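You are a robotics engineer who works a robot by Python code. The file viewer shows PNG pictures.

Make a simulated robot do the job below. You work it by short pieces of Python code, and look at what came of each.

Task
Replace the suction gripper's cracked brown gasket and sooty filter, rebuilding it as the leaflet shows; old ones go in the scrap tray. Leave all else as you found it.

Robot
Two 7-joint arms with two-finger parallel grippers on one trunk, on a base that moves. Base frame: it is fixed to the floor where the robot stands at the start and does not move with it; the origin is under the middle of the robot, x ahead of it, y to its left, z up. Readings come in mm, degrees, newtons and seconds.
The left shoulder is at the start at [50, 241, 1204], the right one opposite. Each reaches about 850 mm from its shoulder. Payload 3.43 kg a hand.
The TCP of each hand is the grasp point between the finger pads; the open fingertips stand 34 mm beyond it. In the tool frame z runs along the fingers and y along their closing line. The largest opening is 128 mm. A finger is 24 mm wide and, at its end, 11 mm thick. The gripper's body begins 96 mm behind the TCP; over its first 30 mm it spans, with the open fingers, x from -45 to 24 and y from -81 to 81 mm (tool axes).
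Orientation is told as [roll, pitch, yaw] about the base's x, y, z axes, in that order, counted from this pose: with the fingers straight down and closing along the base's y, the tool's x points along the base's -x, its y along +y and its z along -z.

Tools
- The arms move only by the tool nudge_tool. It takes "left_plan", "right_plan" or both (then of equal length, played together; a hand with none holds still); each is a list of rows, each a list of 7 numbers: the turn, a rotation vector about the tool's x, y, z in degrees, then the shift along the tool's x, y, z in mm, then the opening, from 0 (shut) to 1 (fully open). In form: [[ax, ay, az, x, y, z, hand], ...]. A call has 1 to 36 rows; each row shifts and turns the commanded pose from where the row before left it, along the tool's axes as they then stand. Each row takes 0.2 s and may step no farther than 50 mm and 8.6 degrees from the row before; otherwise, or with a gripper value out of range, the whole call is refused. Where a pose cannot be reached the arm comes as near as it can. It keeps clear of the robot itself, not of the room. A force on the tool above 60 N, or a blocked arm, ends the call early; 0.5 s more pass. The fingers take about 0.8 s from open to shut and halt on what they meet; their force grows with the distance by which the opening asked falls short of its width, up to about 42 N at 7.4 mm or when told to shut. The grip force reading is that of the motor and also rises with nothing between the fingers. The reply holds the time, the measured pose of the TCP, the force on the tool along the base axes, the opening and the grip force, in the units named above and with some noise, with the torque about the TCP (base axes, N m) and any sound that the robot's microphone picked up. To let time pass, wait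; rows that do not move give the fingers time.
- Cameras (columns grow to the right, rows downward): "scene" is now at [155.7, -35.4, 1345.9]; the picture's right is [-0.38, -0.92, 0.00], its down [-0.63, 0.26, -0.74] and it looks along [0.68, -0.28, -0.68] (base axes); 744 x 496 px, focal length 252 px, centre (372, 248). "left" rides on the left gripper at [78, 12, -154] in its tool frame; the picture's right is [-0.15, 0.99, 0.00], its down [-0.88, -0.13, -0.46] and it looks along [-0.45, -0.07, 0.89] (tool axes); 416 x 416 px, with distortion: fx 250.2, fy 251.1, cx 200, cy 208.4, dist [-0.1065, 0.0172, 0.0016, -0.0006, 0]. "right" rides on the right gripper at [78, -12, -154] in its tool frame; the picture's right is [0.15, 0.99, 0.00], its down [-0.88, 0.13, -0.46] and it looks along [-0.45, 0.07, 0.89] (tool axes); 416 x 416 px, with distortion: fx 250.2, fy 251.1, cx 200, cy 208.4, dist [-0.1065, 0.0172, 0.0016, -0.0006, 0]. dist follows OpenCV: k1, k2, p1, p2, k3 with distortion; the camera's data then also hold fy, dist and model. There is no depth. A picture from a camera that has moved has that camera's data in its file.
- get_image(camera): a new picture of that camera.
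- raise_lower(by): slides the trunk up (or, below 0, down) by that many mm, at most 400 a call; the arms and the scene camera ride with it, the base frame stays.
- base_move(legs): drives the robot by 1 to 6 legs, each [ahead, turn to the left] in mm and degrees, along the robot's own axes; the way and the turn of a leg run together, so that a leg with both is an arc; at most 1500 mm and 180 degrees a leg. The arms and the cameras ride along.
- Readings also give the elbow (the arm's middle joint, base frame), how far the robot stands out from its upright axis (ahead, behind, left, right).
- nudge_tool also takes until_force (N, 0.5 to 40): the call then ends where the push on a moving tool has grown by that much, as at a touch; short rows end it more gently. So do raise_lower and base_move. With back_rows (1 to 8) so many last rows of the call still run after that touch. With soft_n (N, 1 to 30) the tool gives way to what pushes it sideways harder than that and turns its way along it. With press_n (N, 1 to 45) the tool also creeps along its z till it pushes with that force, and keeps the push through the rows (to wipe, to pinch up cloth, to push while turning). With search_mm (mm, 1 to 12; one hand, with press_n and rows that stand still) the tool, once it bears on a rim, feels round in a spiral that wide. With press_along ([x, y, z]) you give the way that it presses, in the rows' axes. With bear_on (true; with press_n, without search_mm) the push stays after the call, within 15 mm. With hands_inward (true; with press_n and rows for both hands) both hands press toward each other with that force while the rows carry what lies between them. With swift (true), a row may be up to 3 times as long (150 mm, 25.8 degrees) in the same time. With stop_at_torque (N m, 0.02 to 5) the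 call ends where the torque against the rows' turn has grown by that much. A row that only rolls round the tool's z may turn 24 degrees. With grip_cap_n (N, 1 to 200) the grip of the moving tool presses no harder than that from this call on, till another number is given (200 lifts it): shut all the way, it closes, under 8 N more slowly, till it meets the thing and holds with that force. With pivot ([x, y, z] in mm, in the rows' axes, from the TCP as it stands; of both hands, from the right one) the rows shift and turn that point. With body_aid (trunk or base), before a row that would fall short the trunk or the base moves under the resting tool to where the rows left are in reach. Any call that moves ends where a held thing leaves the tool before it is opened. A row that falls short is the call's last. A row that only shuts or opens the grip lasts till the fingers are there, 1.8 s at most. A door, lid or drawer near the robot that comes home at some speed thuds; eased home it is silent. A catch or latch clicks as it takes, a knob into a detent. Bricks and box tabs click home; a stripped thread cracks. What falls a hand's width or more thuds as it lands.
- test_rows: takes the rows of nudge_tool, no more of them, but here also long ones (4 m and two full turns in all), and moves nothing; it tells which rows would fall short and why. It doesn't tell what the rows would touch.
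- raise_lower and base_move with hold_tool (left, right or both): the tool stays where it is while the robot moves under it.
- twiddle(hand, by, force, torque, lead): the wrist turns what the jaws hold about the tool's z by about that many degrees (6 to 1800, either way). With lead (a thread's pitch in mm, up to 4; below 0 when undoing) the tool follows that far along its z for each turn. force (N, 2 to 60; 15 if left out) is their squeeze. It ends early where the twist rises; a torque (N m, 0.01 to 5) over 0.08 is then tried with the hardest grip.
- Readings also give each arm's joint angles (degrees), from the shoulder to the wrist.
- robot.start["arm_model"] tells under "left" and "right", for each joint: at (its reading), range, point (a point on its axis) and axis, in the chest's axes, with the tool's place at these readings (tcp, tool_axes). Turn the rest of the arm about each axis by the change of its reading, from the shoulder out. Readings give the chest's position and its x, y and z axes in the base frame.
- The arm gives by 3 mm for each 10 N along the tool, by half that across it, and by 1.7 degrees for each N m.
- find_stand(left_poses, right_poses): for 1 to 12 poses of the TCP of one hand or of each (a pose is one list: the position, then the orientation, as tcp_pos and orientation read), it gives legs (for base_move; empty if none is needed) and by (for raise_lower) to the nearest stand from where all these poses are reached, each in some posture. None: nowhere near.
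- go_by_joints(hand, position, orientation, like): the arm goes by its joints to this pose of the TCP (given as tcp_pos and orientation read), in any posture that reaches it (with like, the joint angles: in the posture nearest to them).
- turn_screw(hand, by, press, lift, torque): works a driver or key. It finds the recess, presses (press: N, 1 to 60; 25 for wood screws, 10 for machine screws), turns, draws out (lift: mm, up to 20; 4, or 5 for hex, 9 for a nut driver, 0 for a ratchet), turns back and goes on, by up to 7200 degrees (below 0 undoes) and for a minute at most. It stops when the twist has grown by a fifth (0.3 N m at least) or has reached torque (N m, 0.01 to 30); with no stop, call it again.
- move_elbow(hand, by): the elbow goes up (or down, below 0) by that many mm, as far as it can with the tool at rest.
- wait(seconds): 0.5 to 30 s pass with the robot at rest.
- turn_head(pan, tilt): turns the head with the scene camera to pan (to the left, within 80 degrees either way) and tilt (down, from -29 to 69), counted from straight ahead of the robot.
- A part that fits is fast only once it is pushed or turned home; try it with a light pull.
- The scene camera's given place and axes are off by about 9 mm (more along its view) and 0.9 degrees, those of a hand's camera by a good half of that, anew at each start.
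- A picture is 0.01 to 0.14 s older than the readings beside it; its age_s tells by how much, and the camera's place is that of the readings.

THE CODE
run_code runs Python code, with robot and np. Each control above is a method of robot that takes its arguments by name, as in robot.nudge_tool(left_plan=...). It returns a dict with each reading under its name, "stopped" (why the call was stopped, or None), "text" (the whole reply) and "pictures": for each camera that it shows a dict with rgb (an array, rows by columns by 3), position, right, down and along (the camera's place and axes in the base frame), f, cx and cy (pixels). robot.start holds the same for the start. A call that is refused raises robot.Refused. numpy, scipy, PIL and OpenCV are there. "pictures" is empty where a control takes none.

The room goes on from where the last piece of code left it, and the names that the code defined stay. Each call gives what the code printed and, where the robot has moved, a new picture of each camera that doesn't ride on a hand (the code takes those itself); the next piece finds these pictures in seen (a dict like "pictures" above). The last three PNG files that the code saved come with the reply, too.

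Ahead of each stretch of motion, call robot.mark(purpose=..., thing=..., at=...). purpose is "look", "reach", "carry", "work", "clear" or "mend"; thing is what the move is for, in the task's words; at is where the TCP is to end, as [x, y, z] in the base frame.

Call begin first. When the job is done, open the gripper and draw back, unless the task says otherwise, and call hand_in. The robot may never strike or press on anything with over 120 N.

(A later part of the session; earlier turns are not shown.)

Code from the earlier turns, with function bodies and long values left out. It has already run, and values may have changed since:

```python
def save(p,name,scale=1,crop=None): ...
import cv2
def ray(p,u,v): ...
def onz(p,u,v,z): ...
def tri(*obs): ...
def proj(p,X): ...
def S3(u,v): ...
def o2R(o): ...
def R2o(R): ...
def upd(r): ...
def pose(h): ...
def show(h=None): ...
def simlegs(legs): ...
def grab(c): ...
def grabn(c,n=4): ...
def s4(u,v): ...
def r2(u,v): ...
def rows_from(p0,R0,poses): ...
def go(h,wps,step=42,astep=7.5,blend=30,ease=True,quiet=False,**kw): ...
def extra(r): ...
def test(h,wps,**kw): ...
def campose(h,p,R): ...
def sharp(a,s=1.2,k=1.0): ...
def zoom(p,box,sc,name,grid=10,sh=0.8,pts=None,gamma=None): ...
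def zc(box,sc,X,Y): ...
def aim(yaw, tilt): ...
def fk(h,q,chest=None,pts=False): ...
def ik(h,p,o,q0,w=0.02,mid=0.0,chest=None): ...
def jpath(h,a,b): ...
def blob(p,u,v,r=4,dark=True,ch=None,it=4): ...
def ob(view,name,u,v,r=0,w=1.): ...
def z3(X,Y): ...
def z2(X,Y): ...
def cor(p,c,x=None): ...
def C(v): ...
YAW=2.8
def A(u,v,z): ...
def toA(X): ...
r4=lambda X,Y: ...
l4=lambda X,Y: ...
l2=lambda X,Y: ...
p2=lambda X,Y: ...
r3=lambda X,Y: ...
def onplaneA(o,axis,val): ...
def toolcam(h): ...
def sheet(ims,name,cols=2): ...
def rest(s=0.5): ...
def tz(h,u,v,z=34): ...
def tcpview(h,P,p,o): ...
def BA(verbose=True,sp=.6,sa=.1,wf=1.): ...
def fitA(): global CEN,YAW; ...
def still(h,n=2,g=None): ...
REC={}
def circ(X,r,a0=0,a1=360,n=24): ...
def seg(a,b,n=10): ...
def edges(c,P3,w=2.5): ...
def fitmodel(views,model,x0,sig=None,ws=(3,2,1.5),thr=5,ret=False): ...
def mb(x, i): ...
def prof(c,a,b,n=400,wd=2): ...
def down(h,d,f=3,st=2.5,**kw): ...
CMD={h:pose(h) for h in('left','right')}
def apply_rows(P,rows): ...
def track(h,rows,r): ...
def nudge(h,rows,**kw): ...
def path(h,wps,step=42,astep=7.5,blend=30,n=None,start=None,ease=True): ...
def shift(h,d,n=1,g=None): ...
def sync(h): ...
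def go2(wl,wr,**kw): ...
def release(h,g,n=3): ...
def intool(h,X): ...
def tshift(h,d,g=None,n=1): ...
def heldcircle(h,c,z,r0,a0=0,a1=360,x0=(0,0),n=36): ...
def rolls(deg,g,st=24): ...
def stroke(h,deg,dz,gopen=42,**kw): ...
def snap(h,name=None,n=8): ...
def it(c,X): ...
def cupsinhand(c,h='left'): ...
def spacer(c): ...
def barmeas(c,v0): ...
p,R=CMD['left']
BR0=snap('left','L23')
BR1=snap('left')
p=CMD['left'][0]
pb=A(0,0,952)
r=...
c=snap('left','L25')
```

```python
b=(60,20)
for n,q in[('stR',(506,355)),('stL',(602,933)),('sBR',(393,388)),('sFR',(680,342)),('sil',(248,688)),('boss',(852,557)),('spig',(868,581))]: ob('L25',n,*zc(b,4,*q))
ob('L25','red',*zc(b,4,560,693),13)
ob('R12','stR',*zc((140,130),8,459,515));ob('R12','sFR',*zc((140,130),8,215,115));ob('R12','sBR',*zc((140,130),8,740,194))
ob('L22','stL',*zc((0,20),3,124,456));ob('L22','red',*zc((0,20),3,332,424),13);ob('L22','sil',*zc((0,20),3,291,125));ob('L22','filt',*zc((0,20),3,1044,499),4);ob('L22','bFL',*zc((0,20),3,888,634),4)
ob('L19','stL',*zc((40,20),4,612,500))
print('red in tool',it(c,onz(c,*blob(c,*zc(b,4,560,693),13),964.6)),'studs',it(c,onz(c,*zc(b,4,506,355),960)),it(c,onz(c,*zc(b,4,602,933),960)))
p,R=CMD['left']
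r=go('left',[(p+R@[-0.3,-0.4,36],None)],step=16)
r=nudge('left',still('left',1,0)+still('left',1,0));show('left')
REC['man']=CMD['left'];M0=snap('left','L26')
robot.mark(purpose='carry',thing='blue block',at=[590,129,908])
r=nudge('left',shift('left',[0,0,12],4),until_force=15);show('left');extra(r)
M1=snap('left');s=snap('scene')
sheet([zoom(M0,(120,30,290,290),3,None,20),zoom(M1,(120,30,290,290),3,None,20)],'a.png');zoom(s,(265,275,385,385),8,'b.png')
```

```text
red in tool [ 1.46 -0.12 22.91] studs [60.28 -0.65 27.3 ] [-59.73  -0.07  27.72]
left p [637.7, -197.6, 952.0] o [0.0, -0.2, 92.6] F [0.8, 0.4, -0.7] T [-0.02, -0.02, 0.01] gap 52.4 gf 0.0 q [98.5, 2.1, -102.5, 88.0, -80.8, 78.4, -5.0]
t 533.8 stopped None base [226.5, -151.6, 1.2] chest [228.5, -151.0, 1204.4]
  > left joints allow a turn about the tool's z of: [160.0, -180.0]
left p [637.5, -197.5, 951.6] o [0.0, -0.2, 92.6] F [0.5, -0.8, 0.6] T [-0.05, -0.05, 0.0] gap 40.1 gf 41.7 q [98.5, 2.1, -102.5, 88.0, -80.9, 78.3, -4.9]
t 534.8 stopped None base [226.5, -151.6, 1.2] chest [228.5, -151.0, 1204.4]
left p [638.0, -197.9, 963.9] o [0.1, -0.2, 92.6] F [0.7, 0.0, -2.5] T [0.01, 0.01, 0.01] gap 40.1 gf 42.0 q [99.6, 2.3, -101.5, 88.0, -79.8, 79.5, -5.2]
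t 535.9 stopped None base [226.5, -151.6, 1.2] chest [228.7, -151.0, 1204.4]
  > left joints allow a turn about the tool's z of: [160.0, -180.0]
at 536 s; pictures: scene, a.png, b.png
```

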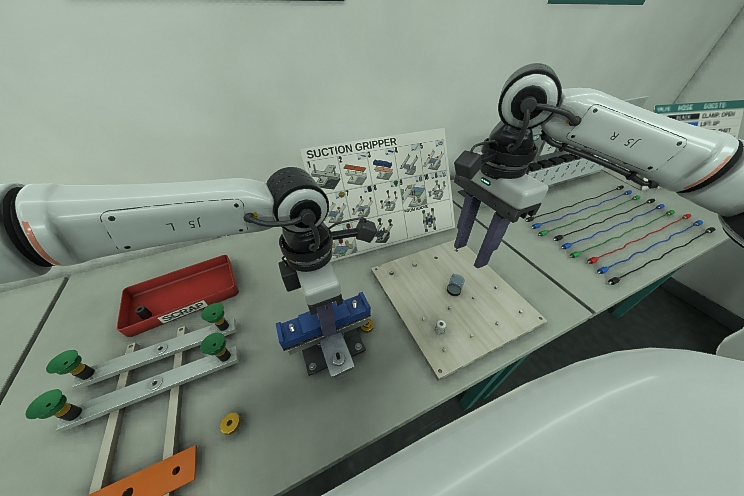

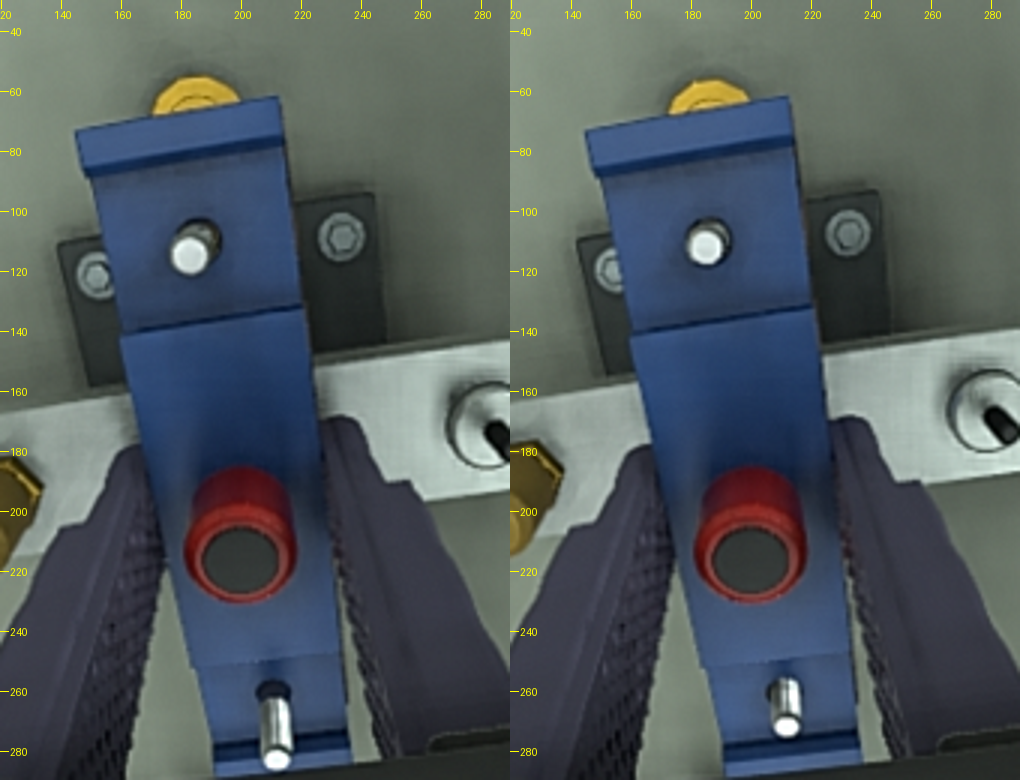

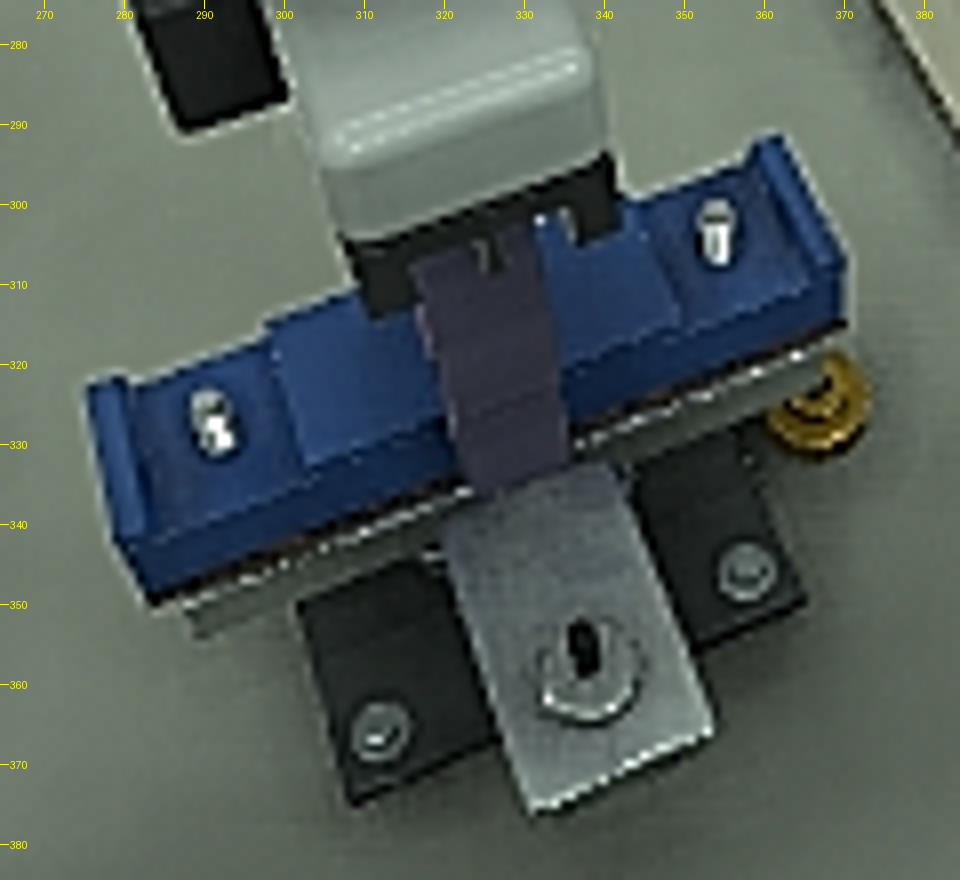

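```python
r=nudge('left',shift('left',[0,0,22],6),until_force=10);show('left');extra(r)
M2=snap('left');s=snap('scene','P27',12)
zoom(M2,(120,30,290,290),4,'a.png',20);zoom(s,(265,275,385,385),8,'b.png',gamma=.75)
```

```text
left p [639.1, -197.9, 985.4] o [0.1, -0.2, 92.6] F [0.5, 0.0, -3.5] T [0.01, -0.02, 0.01] gap 40.1 gf 42.1 q [101.5, 2.6, -99.6, 87.9, -78.0, 81.6, -5.6]
t 537.4 stopped None base [226.5, -151.6, 1.2] chest [228.7, -151.0, 1204.4]
  > left joints allow a turn about the tool's z of: [160.0, -190.0]
at 537 s; pictures: scene, a.png, b.png
```

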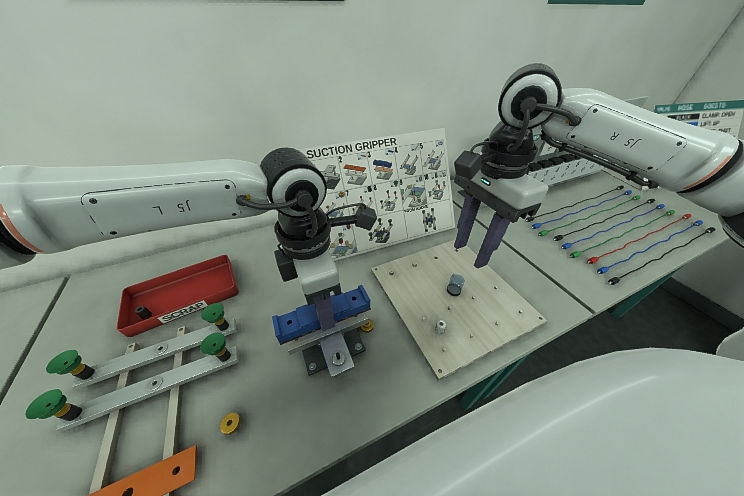

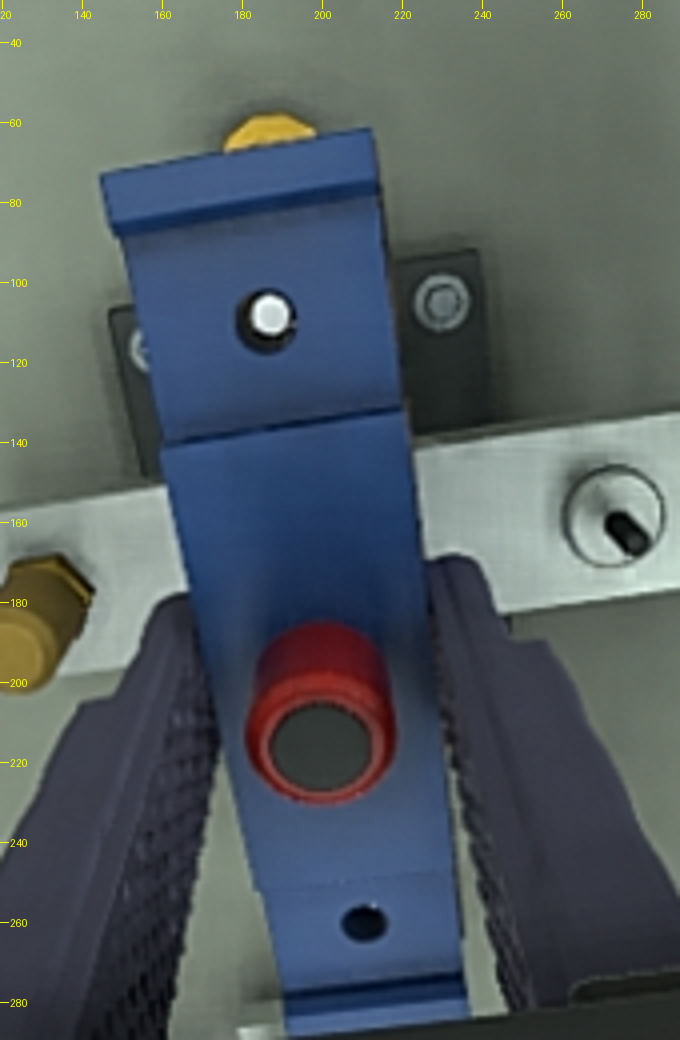

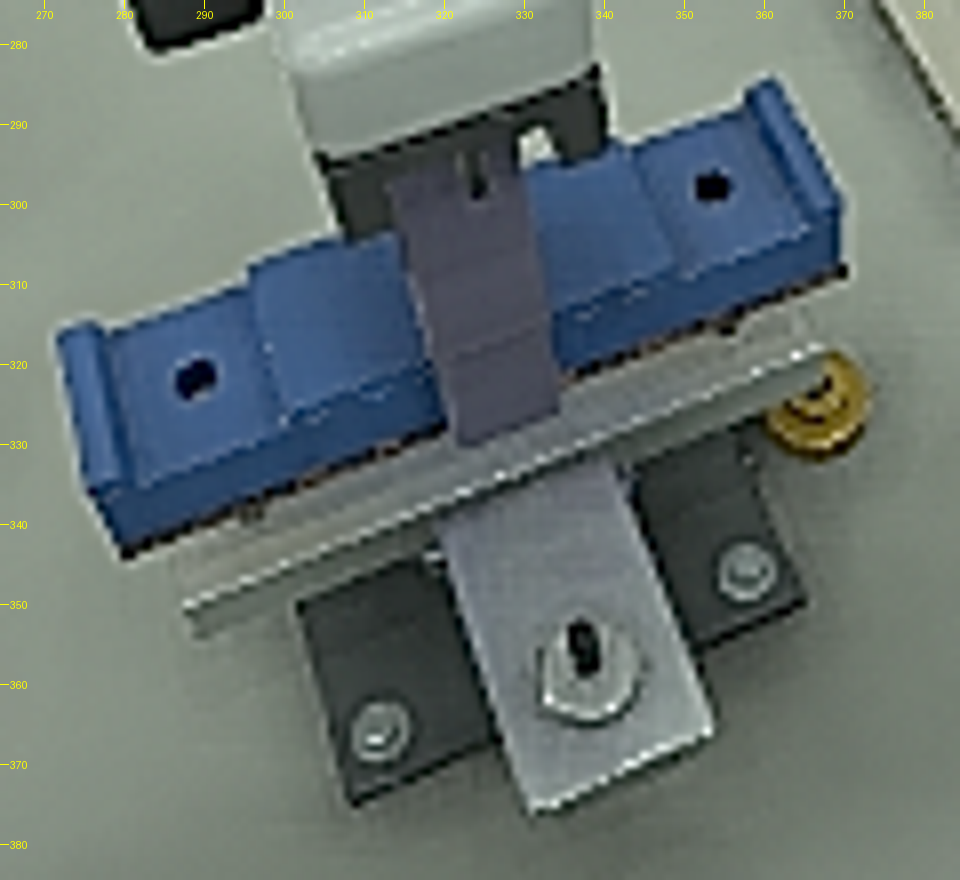

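```python
robot.mark(purpose='mend',thing='blue block',at=REC['man'][0].tolist())
r=nudge('left',shift('left',[0,0,-27],6)+shift('left',[0,0,-10],5),until_force=6);show('left');print(CMD['left'][0])
r=nudge('left',still('left',1,50)+shift('left',[0,0,7],1,50)+still('left',1,50)+still('left',2,0));show('left')
REC['man']=CMD['left'];M0=snap('left','L26')
robot.mark(purpose='carry',thing='blue block',at=[590,129,902])
r=nudge('left',shift('left',[0,0,30],8),until_force=12);show('left');extra(r)
M2=snap('left');s=snap('scene','P27',12)
zoom(M2,(120,30,290,290),4,'a.png',20);zoom(s,(265,275,385,385),8,'b.png',gamma=.75)
```

```text
left p [638.5, -196.9, 950.9] o [0.1, -0.2, 92.6] F [0.1, -0.7, -2.6] T [-0.01, 0.03, 0.03] gap 40.1 gf 41.5 q [98.3, 2.2, -102.2, 88.0, -81.1, 78.6, -5.0]
t 540.4 stopped stopped in row 11 (left hand): the force on the tool changed by as much as was asked; the commanded pose now lies on the row's line, as far along as the tool got base [226.5, -151.6, 1.2] chest [228.6, -151.0, 1204.3]
[ 637.71052631 -197.38900199  950.9       ]
left p [637.6, -196.5, 958.4] o [0.1, -0.2, 92.6] F [-0.1, -0.2, 1.0] T [0.02, 0.06, -0.01] gap 40.1 gf 42.0 q [98.9, 2.4, -101.7, 88.2, -80.5, 79.2, -5.0]
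t 542.5 stopped None base [226.5, -151.6, 1.2] chest [228.5, -151.0, 1204.4]
left p [637.5, -196.6, 988.2] o [0.0, -0.2, 92.6] F [-1.0, 0.5, -3.6] T [-0.01, 0.0, -0.01] gap 22.3 gf 41.6 q [101.5, 2.7, -99.2, 88.0, -78.1, 82.0, -5.5]
t 544.6 stopped None base [226.5, -151.6, 1.2] chest [228.8, -151.0, 1204.4]
  > left joints allow a turn about the tool's z of: [160.0, -190.0]
at 545 s; pictures: scene, a.png, b.png
```

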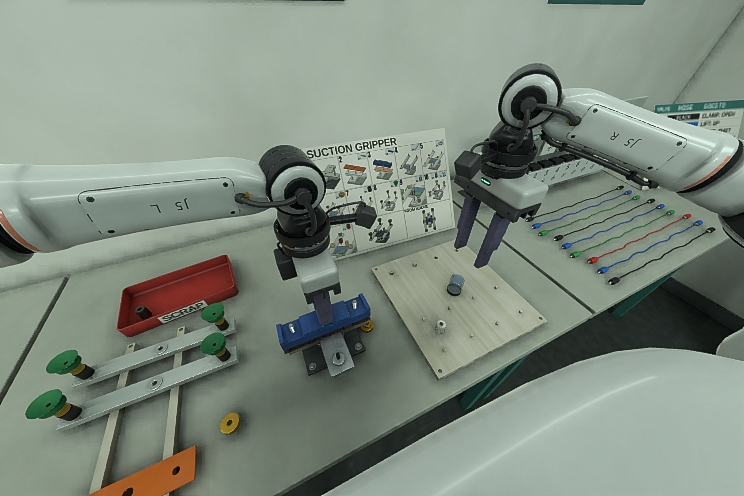

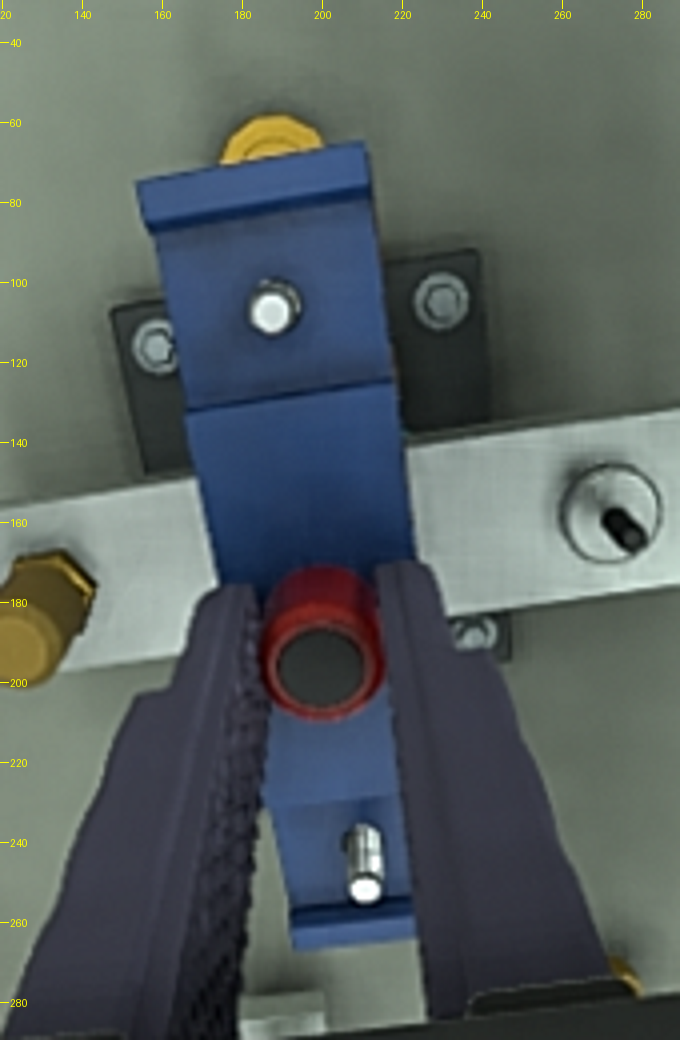

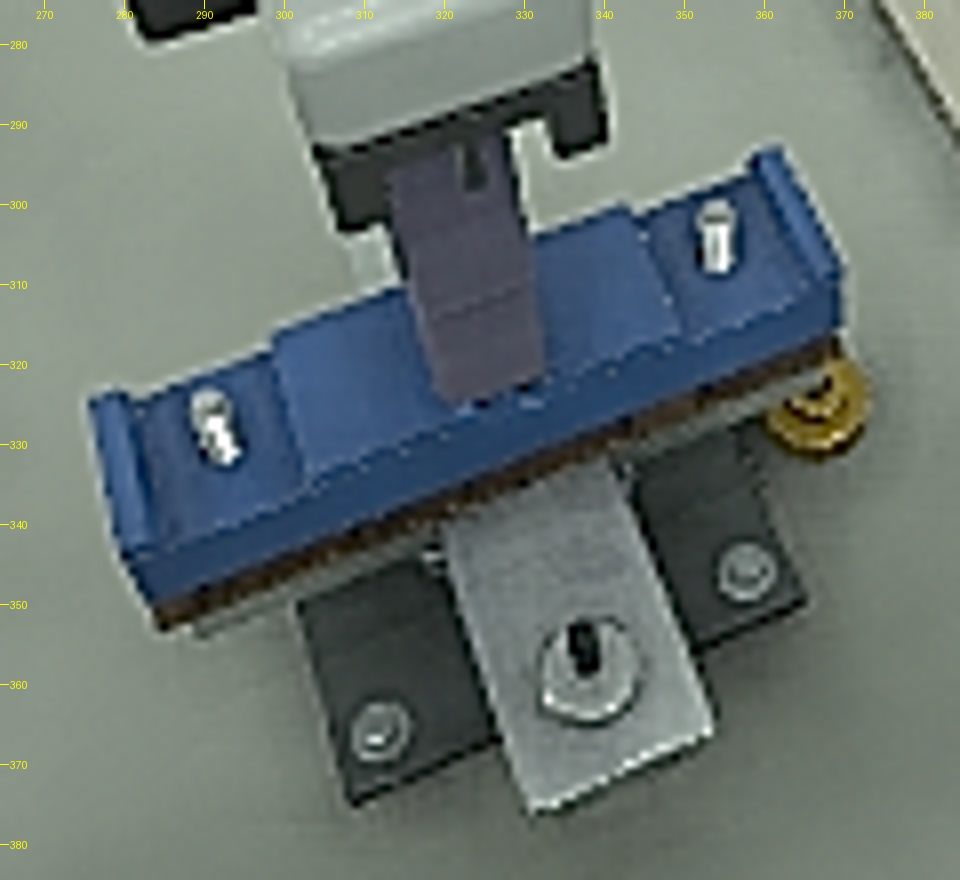

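```python
BA(['stR','stL','red','sil','filt','g1','g2','g3','rRf','rLf'],sp=.8);fitA()
l25=lambda X,Y:(C('L25'),*zc((60,20),4,X,Y)); l22=lambda X,Y:(C('L22'),*zc((0,20),3,X,Y)); l19=lambda X,Y:(C('L19'),*zc((40,20),4,X,Y)); l14=lambda X,Y:(C('L14'),*zc((140,130),8,X,Y));l13=lambda X,Y:(C('L13'),*zc((60,60),4,X,Y))
p27=lambda X,Y:(C('P27'),*zc((265,275),8,X,Y))
for n,o in {'lipL back outer':[l25(531,974),l22(59,380),l19(472,397)],'lipL front outer':[l25(692,957),l22(114,509),l19(512,591)],
'top L back':[l25(502,835),l22(191,352)],'top L front':[l25(677,818),l22(237,489)],'lipR back':[l25(380,222),l22(666,264)],'lipR front':[l25(600,184),l22(683,425)],
'gasket BL':[l22(110,353),l19(490,372),l14(737,204)],'gasket FL':[p27(160,630),l14(376,62)],
'plat BR':[l25(181,564),l22(396,35)],'holeL':[l25(599,866),l22(172,426)]}.items():
    X,e=tri(*o);print(n,toA(X),e)
sheet([zoom(M0,(120,30,290,290),3,None,20),zoom(M1,(120,30,290,290),3,None,20)],'a.png')
zoom(C('L4'),(150,155,200,200),16,'b.png',5,gamma=.7)
```

```text
scene [  9.05  -0.82 -19.38  -0.58   0.69   0.64] sd [1.3  1.31 1.21 0.14 0.13 0.13]
left [-0.02  0.77  6.47 -0.12 -0.22 -0.06] sd [0.34 0.46 0.81 0.08 0.07 0.07]
right [ 4.7   1.39 -0.66  0.25 -0.2  -0.13] sd [0.34 0.46 0.86 0.09 0.08 0.07]
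filt [ 567.7 -418.5  891. ] [0.4 0.4 1. ]
g1 [519.7  66.6 865.8] [0.4 0.4 1. ]
g2 [517.1 126.3 866.2] [0.5 0.5 1.1]
g3 [514.1 186.4 866.4] [0.6 0.7 1.2]
rLf [772.7 183.2 863.7] [0.8 0.8 1.5]
rRf [775.2  93.5 865.9] [1.4 0.5 2.3]
red [ 637.5 -198.2  964. ] [0.3 0.3 0.9]
sil [ 705.2 -194.9  940.2] [0.4 0.3 1. ]
stL [ 634.8 -138.2  960.5] [0.3 0.4 1. ]
stR [ 640.3 -257.4  961.5] [0.3 0.4 1.2]
cost 60.3 finger [11.3 33.7  1.5] rms 0.14 [('L19', 'sil', [-0.1, 0.9])]
dv {'P0': [0.1, -0.1, 0.0], 'L0': [0.1, 0.3, -0.0], 'R0': [0.0, 0.0, 0.0], 'P2': [0.1, 0.1, -0.1], 'L2': [-0.8, -0.4, -0.2], 'R1': [-0.2, -0.0, 0.2], 'R3': [0.4, -0.3, -0.6], 'R4': [-0.1, -0.5, 1.1], 'L4': [-0.0, -0.6, 0.4], 'R6': [0.5, -0.3, 0.3], 'R7': [0.0, 0.0, 0.0], 'R8': [-0.0, 0.8, -0.1], 'R9': [0.4, -0.1, -0.2], 'R10': [0.0, 0.0, -0.0], 'R11': [-0.2, 0.9, -0.2], 'R12': [-0.1, -0.1, -0.5], 'L13': [-0.9, 0.4, -0.5], 'L14': [-0.0, 0.0, 0.0], 'L15': [0.0, 0.0, -0.0], 'L16': [-0.7, 0.3, -0.7], 'L17': [-0.4, -0.8, -0.0], 'P18': [0.0, 0.0, -0.0], 'L19': [0.7, -0.0, 0.4], 'L20': [-0.0, 0.0, 0.0], 'L21': [-0.3, 0.2, -0.0], 'L22': [0.2, -0.6, -1.3], 'L23': [0.0, 0.0, 0.0], 'L24': [0.0, 0.1, 0.8], 'L25': [0.1, 0.2, 0.4], 'L26': [-0.0, -0.0, 0.0], 'P27': [-0.0, -0.0, 0.0]}
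CEN [ 637.2 -197.8    0. ] YAW 2.74 red [  0.3  -0.4 964. ]
lipL back outer [ 20.1  84.4 941.2] [0.7, 1.1, 0.4]
lipL front outer [-19.3  84.8 940.9] [0.4, 0.9, 0.6]
top L back [ 20.   40.  946.5] [0.3, 0.3]
top L front [-19.1  42.2 944.7] [0.5, 0.5]
lipR back [ 20.8 -84.2 937.4] [0.2, 0.2]
lipR front [-18.8 -83.7 946. ] [0.3, 0.3]
gasket BL [ 21.8  84.8 914.3] [0.9, 0.5, 0.4]
gasket FL [-20.5  84.5 913.3] [0.1, 0.1]
plat BR [ 85.6 -23.6 915.5] [0.3, 0.3]
holeL [  0.2  58.  937.5] [0.3, 0.3]
at 545 s; pictures: a.png, b.png
```

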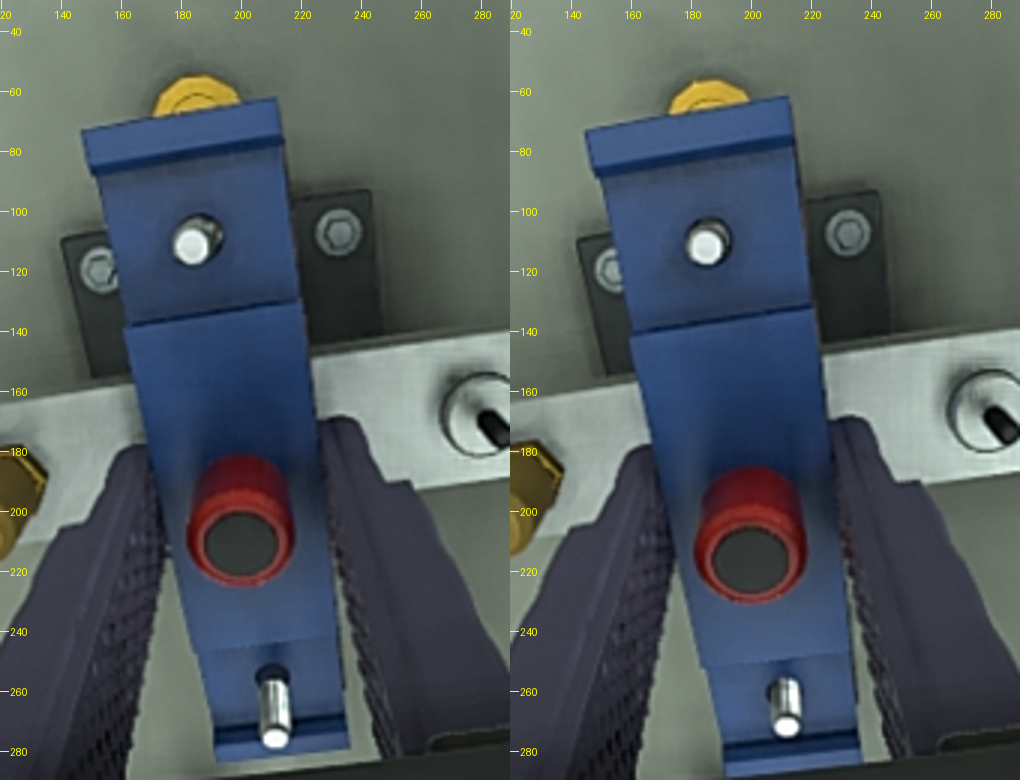

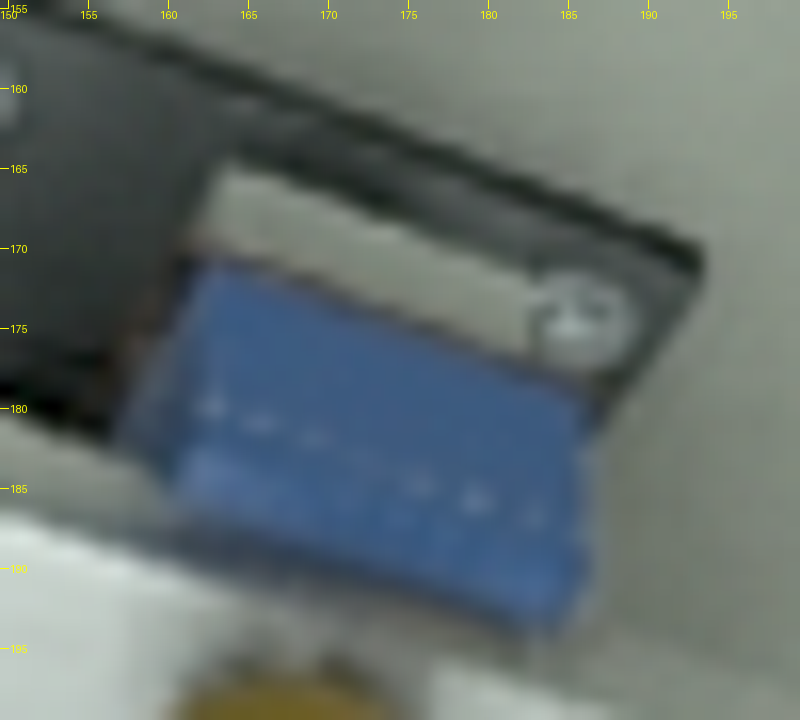

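```python
def redpos(c,uv=(199.5,196)): return blob(c,*uv,14)
print(redpos(M2))
r=nudge('left',shift('left',[0,0,24],4)+still('left',5));show('left');extra(r)
M3=snap('left');print(redpos(M3));s=snap('scene',None,12)
sheet([zoom(M2,(120,30,290,290),3,None,20),zoom(M3,(120,30,290,290),3,None,20)],'a.png');zoom(s,(265,275,385,385),8,'b.png',gamma=.75)
```

```text
(np.float64(186.27), np.float64(187.97))
left p [637.9, -197.2, 1013.6] o [0.0, -0.2, 92.6] F [-1.0, -0.2, -3.2] T [-0.02, -0.03, 0.01] gap 22.3 gf 42.2 q [103.6, 2.9, -97.2, 87.4, -76.1, 84.4, -6.0]
t 546.6 stopped None base [226.5, -151.6, 1.2] chest [228.7, -151.0, 1204.4]
  > left joints allow a turn about the tool's z of: [160.0, -200.0]
(np.float64(186.35), np.float64(189.53))
at 547 s; pictures: scene, a.png, b.png
```

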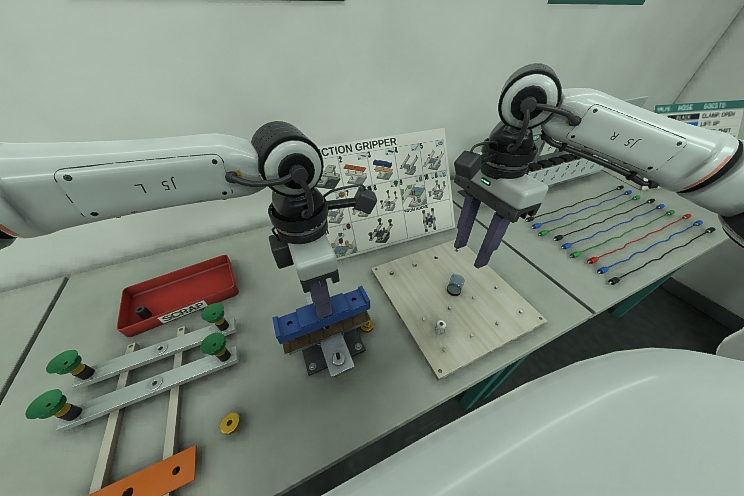

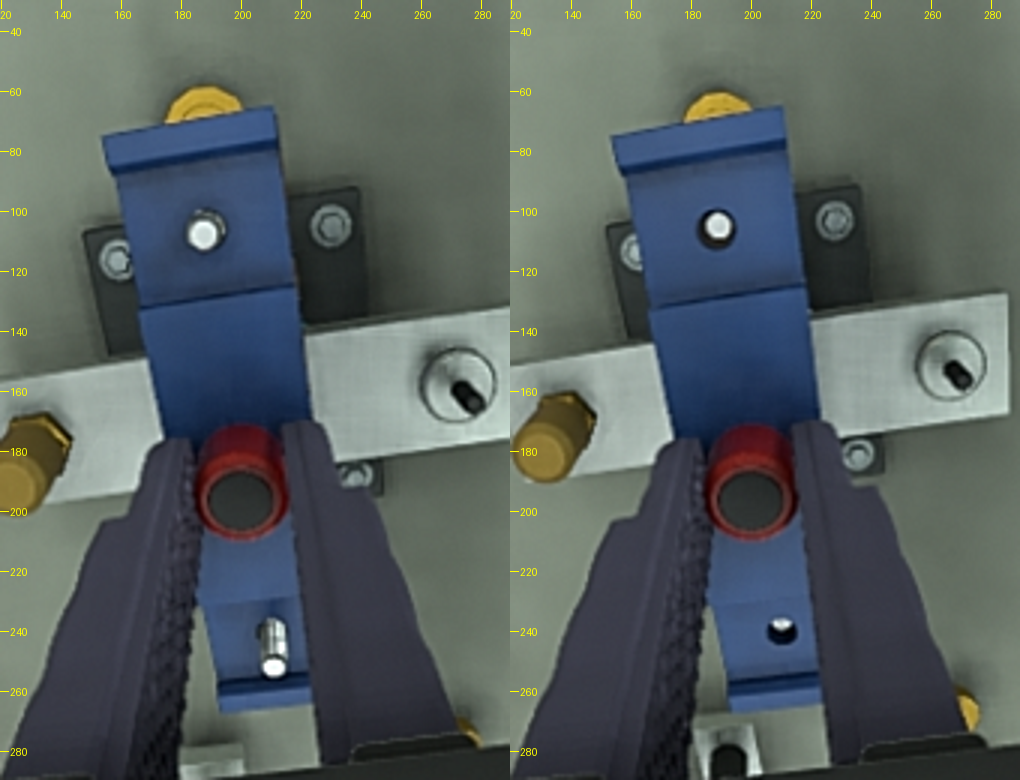

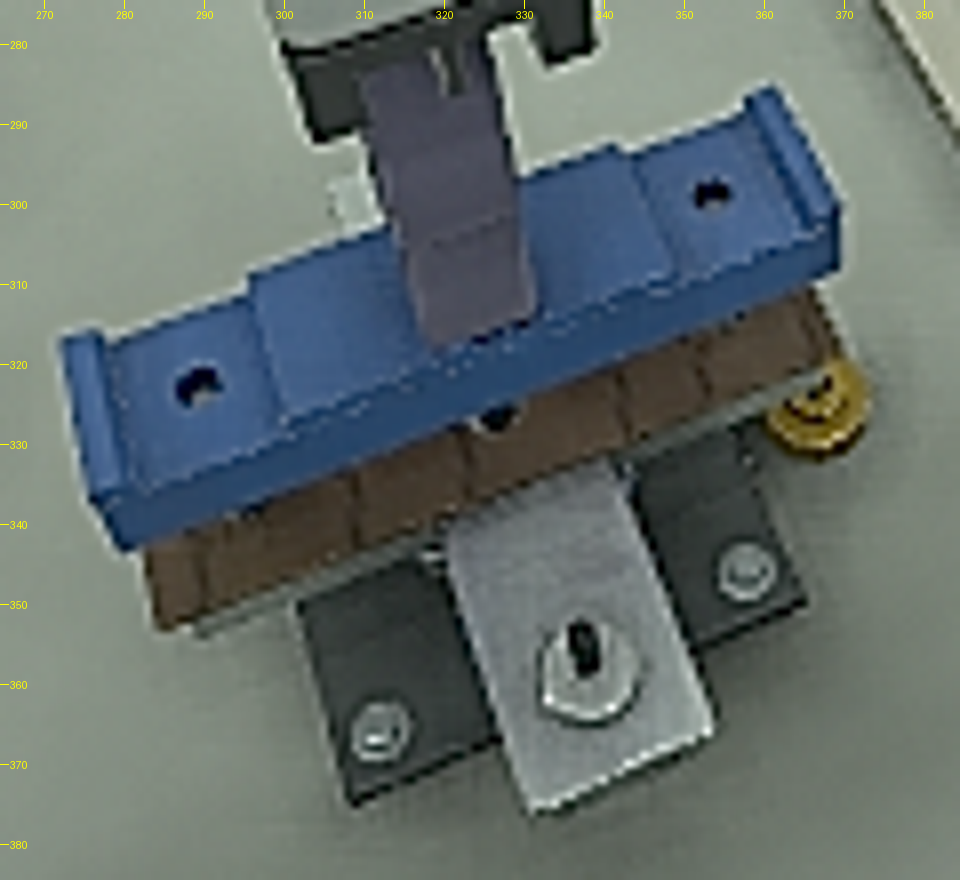

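```python
def drift(a,b,box):
    x0,y0,x1,y1=box;A_=a['rgb'].astype(np.float32);B_=b['rgb'].astype(np.float32)
    def g(I): 
        J=I/(I.mean(2,keepdims=True)+20);return cv2.GaussianBlur(J[...,0]-J[...,2],(0,0),.7)
    W=np.array([[1,0,x0],[0,1,y0]],np.float32)
    try: cc,W=cv2.findTransformECC(g(A_)[y0:y1,x0:x1].copy(),g(B_),W,cv2.MOTION_TRANSLATION,(3,60,1e-5),None,1)
    except Exception as e: return 'fail'
    return round(float(W[0,2]-x0),2),round(float(W[1,2]-y0),2),round(cc,2)
print(drift(M2,M3,(186,168,214,214)))
r=nudge('left',shift('left',[0,0,22],4),until_force=8);show('left')
if not r['stopped']:
    p=CMD['left'][0]
    r=go('left',[(p+[-3,25,6],None),([600,60,1020],None),([590,129.3,975],[0,0,90+YAW]),([590,129.3,940],None)],step=[16,32,28,16],blend=20)
c=snap('left');print(drift(M2,c,(186,168,214,214)))
if not r['stopped']: r=down('left',20,4,2)
c=snap('left','L28');print(drift(M2,c,(186,168,214,214)),CMD['left'][0]);zoom(c,(0,0,416,300),3,'a.png',20)
```

```text
(0.05, -0.05, 1.0)
left p [638.5, -197.3, 1035.7] o [0.0, -0.2, 92.6] F [-0.1, 0.0, -3.6] T [0.01, 0.01, 0.01] gap 22.3 gf 42.2 q [105.4, 3.0, -95.4, 86.8, -74.4, 86.5, -6.4]
t 548.0 stopped None base [226.5, -151.6, 1.2] chest [228.7, -151.0, 1204.4]
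left p [591.9, 130.5, 940.8] o [0.0, -0.2, 92.6] F [-0.9, -0.8, -3.4] T [-0.01, 0.0, -0.03] gap 22.3 gf 41.9 q [97.9, 64.9, -104.8, 123.8, -91.5, 81.8, -30.4]
t 551.3 stopped None base [226.5, -151.6, 1.2] chest [228.4, -150.0, 1205.2]
  > left joints allow a turn about the tool's z of: [140.0, -200.0]
(-0.5, 0.31, 0.99)
left p [590.2, 128.3, 930.1] o [0.0, -0.1, 92.6] F [0.0, 0.8, -2.8] T [-0.04, -0.01, 0.0] gap 22.3 gf 42.0 q [96.4, 64.9, -105.4, 123.8, -93.1, 80.6, -30.1]
t 553.4 stopped stopped in row 8 (left hand): the force on the tool changed by as much as was asked; the commanded pose now lies on the row's line, as far along as the tool got base [226.5, -151.6, 1.2] chest [228.3, -150.1, 1205.1]
(-0.36, 0.27, 0.99) [590.  129.3 930.1]
at 553 s; pictures: scene, a.png
```

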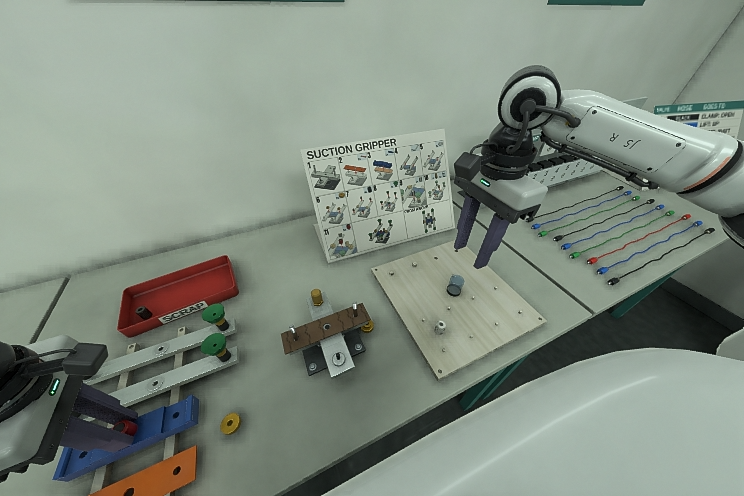

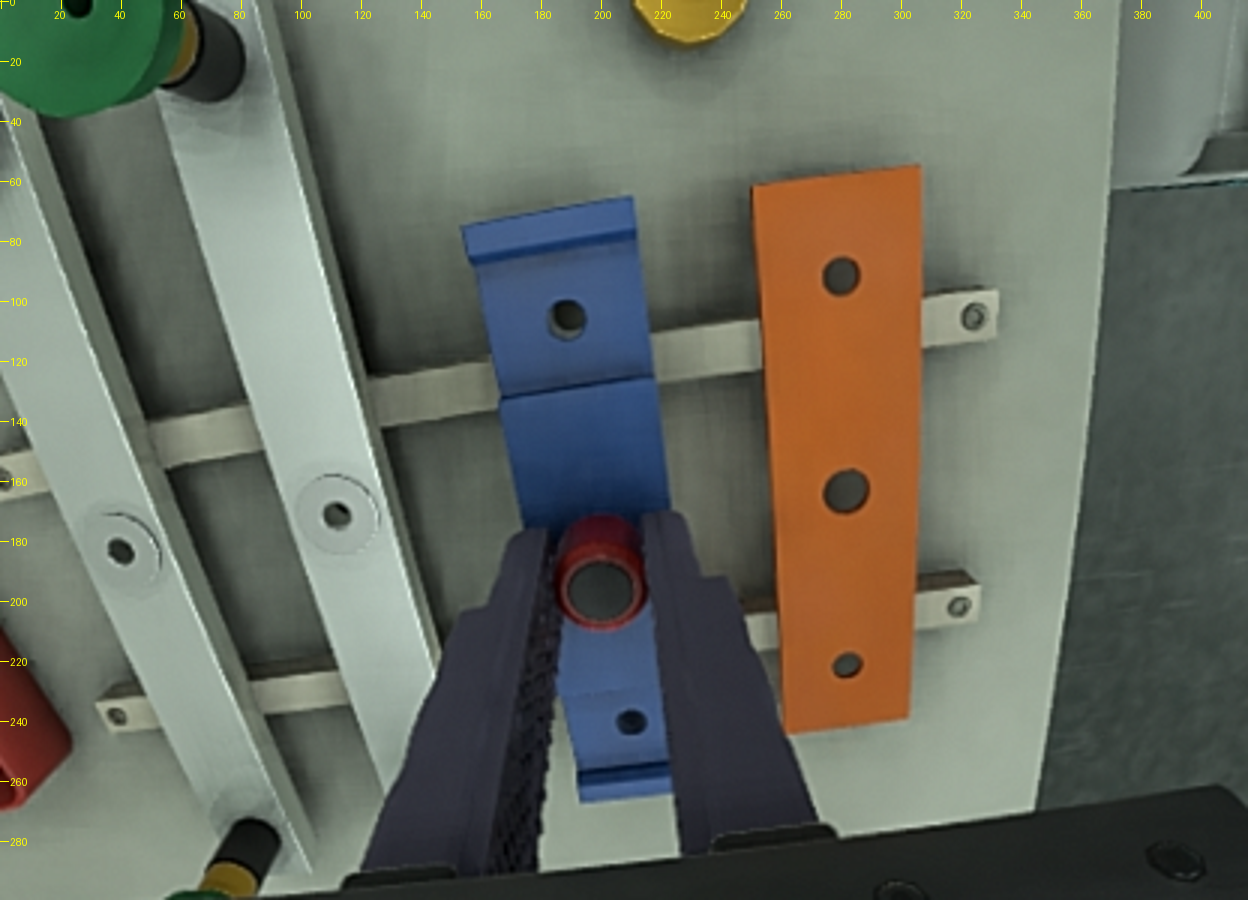

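```python
robot.mark(purpose='clear',thing='blue block',at=[592,120,1000])
nudge('left',shift('left',[0,0,-0.9],1)+still('left',1,40));REC['man_park']=CMD['left'];show('left')
MP=snap('left','L29')
for n,q,rr in[('g1',(841,276),9),('g2',(846,491),10),('g3',(847,665),7),('rRn',(974,316),0),('rLn',(959,607),0),('rLf',(116,715),0)]: ob('L28',n,*z3(*q),rr)
pb=A(0,0,941.5)
robot.mark(purpose='reach',thing='cracked brown gasket',at=pb.tolist())
r=go('left',[([590,129.3,1000],None),([630,-110,1030],None,54),(pb+[0,0,70],None),(pb+[0,0,22],None)],step=[28,46,36,24],blend=30)
c=snap('left','L30');zoom(c,(100,30,320,300),4,'a.png',20,pts=proj(c,[A(0,0,915.6),A(0,-60,960.5),A(0,60,960.5)]))
```

```text
left p [590.8, 130.5, 929.4] o [-0.1, -0.1, 92.6] F [-0.5, 0.1, -0.1] T [-0.02, 0.01, 0.02] gap 40.3 gf 0.2 q [96.3, 64.9, -105.4, 123.8, -93.3, 80.4, -30.2]
t 554.0 stopped None base [226.5, -151.6, 1.2] chest [228.4, -150.1, 1205.2]
left p [636.1, -195.4, 964.0] o [0.1, -0.2, 92.6] F [-0.1, 1.0, -0.2] T [0.01, 0.0, 0.0] gap 53.3 gf 0.0 q [97.0, 2.7, -99.1, 88.2, -82.5, 81.6, -4.6]
t 557.0 stopped None base [226.5, -151.6, 1.2] chest [229.0, -149.9, 1207.3]
  > left joints allow a turn about the tool's z of: [160.0, -180.0]
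at 557 s; pictures: scene, a.png
```

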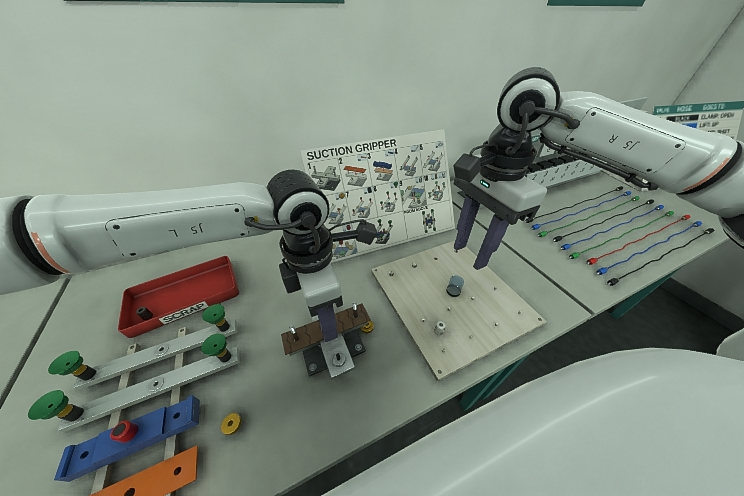

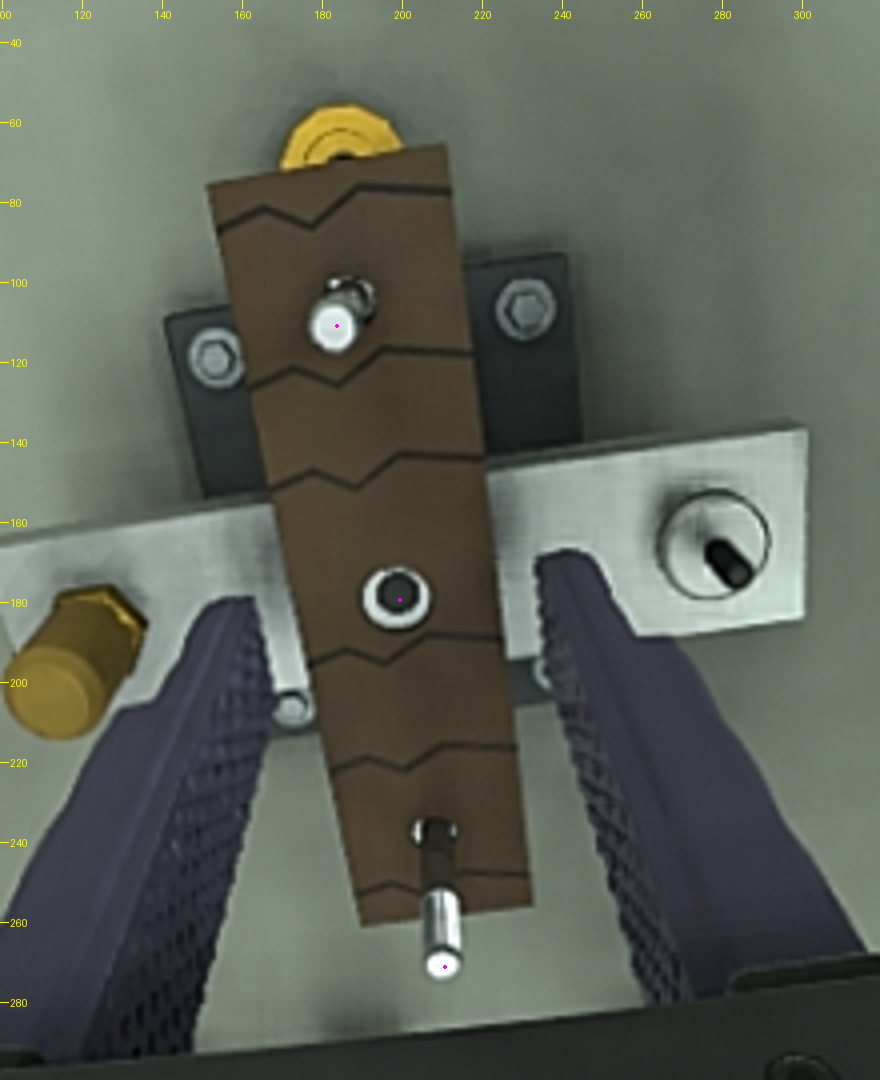

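```python
b=(100,30)
for n,q in[('stR',(333,327)),('stL',(442,965)),('sBR',(216,357)),('sFR',(526,310)),('sil',(48,692)),('boss',(713,545)),('spig',(738,575))]: ob('L30',n,*zc(b,4,*q))
def gaskfit(c,z,x0=(0,0,0,21,85),fr=None):
    def m(x,i):
        T=lambda u,v:A(x[0]+u-v*x[2],x[1]+v+u*x[2],z)
        return [seg(T(s*x[3],-80),T(s*x[3],-25),12) for s in(1,-1)]+[seg(T(s*x[3],25),T(s*x[3],75),12) for s in(1,-1)]+[seg(T(-18,s*x[4]),T(18,s*x[4]),10) for s in(1,-1)]
    return fitmodel([c],m,x0,sig=[3,3,.03,2,3])
x,e,n=gaskfit(c,915.6);print(x,e,n,it(c,A(x[0],x[1],915.6)))
r=nudge('left',tshift('left',[0,-0.6,12],None,3)+tshift('left',[0,0,10],None,4),until_force=3);show('left')
if r['stopped']: nudge('left',shift('left',[0,0,1.5]))
r=nudge('left',still('left',1,0)+still('left',1,0),grip_cap_n=14);show('left')
REC['oldg']=CMD['left'];G0=snap('left','L31');zoom(G0,(100,30,320,300),4,'a.png',20)
```

```text
[ 0.83 -0.03 -0.   21.68 83.95] 0.1 67 [ 1.05 -1.25 48.07]
left p [638.8, -197.6, 942.1] o [0.1, -0.2, 92.6] F [0.1, -0.6, -0.6] T [0.0, 0.02, 0.04] gap 53.3 gf 0.1 q [95.0, 2.2, -100.8, 87.5, -84.4, 79.8, -4.6]
t 558.7 stopped None base [226.5, -151.6, 1.2] chest [228.9, -149.9, 1207.3]
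left p [638.5, -198.6, 942.2] o [0.1, -0.2, 92.6] F [-0.3, -0.3, -0.3] T [-0.01, 0.0, -0.03] gap 43.5 gf 11.8 q [95.0, 2.2, -100.8, 87.6, -84.4, 79.8, -4.6]
t 560.3 stopped None base [226.5, -151.6, 1.2] chest [228.9, -149.9, 1207.3]
at 560 s; pictures: scene, a.png
```

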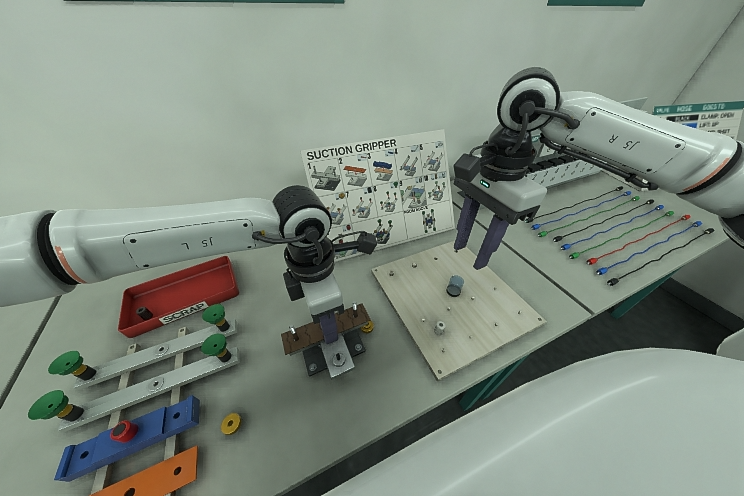

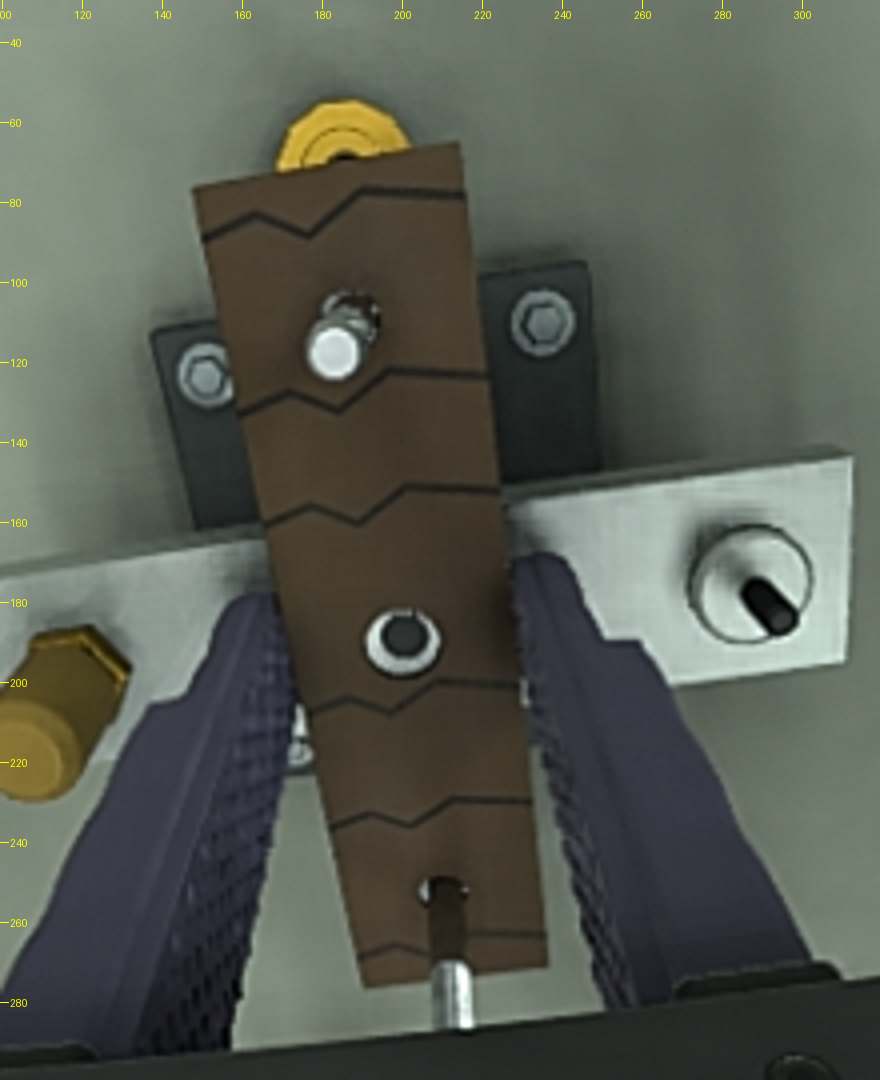

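```python
robot.mark(purpose='carry',thing='cracked brown gasket',at=[876,82,890])
r=nudge('left',shift('left',[0,0,56],14),until_force=6);show('left');extra(r)
G1=snap('left');s=snap('scene')
def heldgask(c,z,h='left',x0=(0,0,0,22,85)):
    t=toolcam(h);t['rgb']=c['rgb']
    def m(x,i):
        T=lambda a,b:np.array([x[0]+a-b*x[2],x[1]+b+a*x[2],z+a*x[5]])
        return [seg(T(25,s*x[3]),T(80,s*x[3]),12) for s in(1,-1)]+[seg(T(-78,s*x[3]),T(-35,s*x[3]),10) for s in(1,-1)]+[seg(T(s*x[4],-18),T(s*x[4],18),10) for s in(1,-1)]+[circ(T(0,0),7,n=16)]
    return fitmodel([t],m,[*x0,0],sig=[3,3,.03,2,3,.1])
print(heldgask(G0,28),heldgask(G1,28))
sheet([zoom(G0,(130,50,270,290),4,None,20),zoom(G1,(130,50,270,290),4,None,20)],'a.png')
```

```text
left p [638.8, -198.6, 997.2] o [0.1, -0.2, 92.6] F [0.5, 0.5, -0.4] T [0.03, -0.03, -0.02] gap 43.5 gf 12.4 q [99.8, 2.8, -96.3, 87.5, -79.8, 84.8, -5.2]
t 563.6 stopped None base [226.5, -151.6, 1.2] chest [228.9, -149.9, 1207.3]
  > left joints allow a turn about the tool's z of: [160.0, -180.0]
(array([ 0.01, -0.1 , -0.  , 21.78, 83.87,  0.01]), 0.11, 77) (array([-0.45, -0.11, -0.  , 21.77, 84.23,  0.  ]), 0.12, 80)
at 564 s; pictures: scene, a.png
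```

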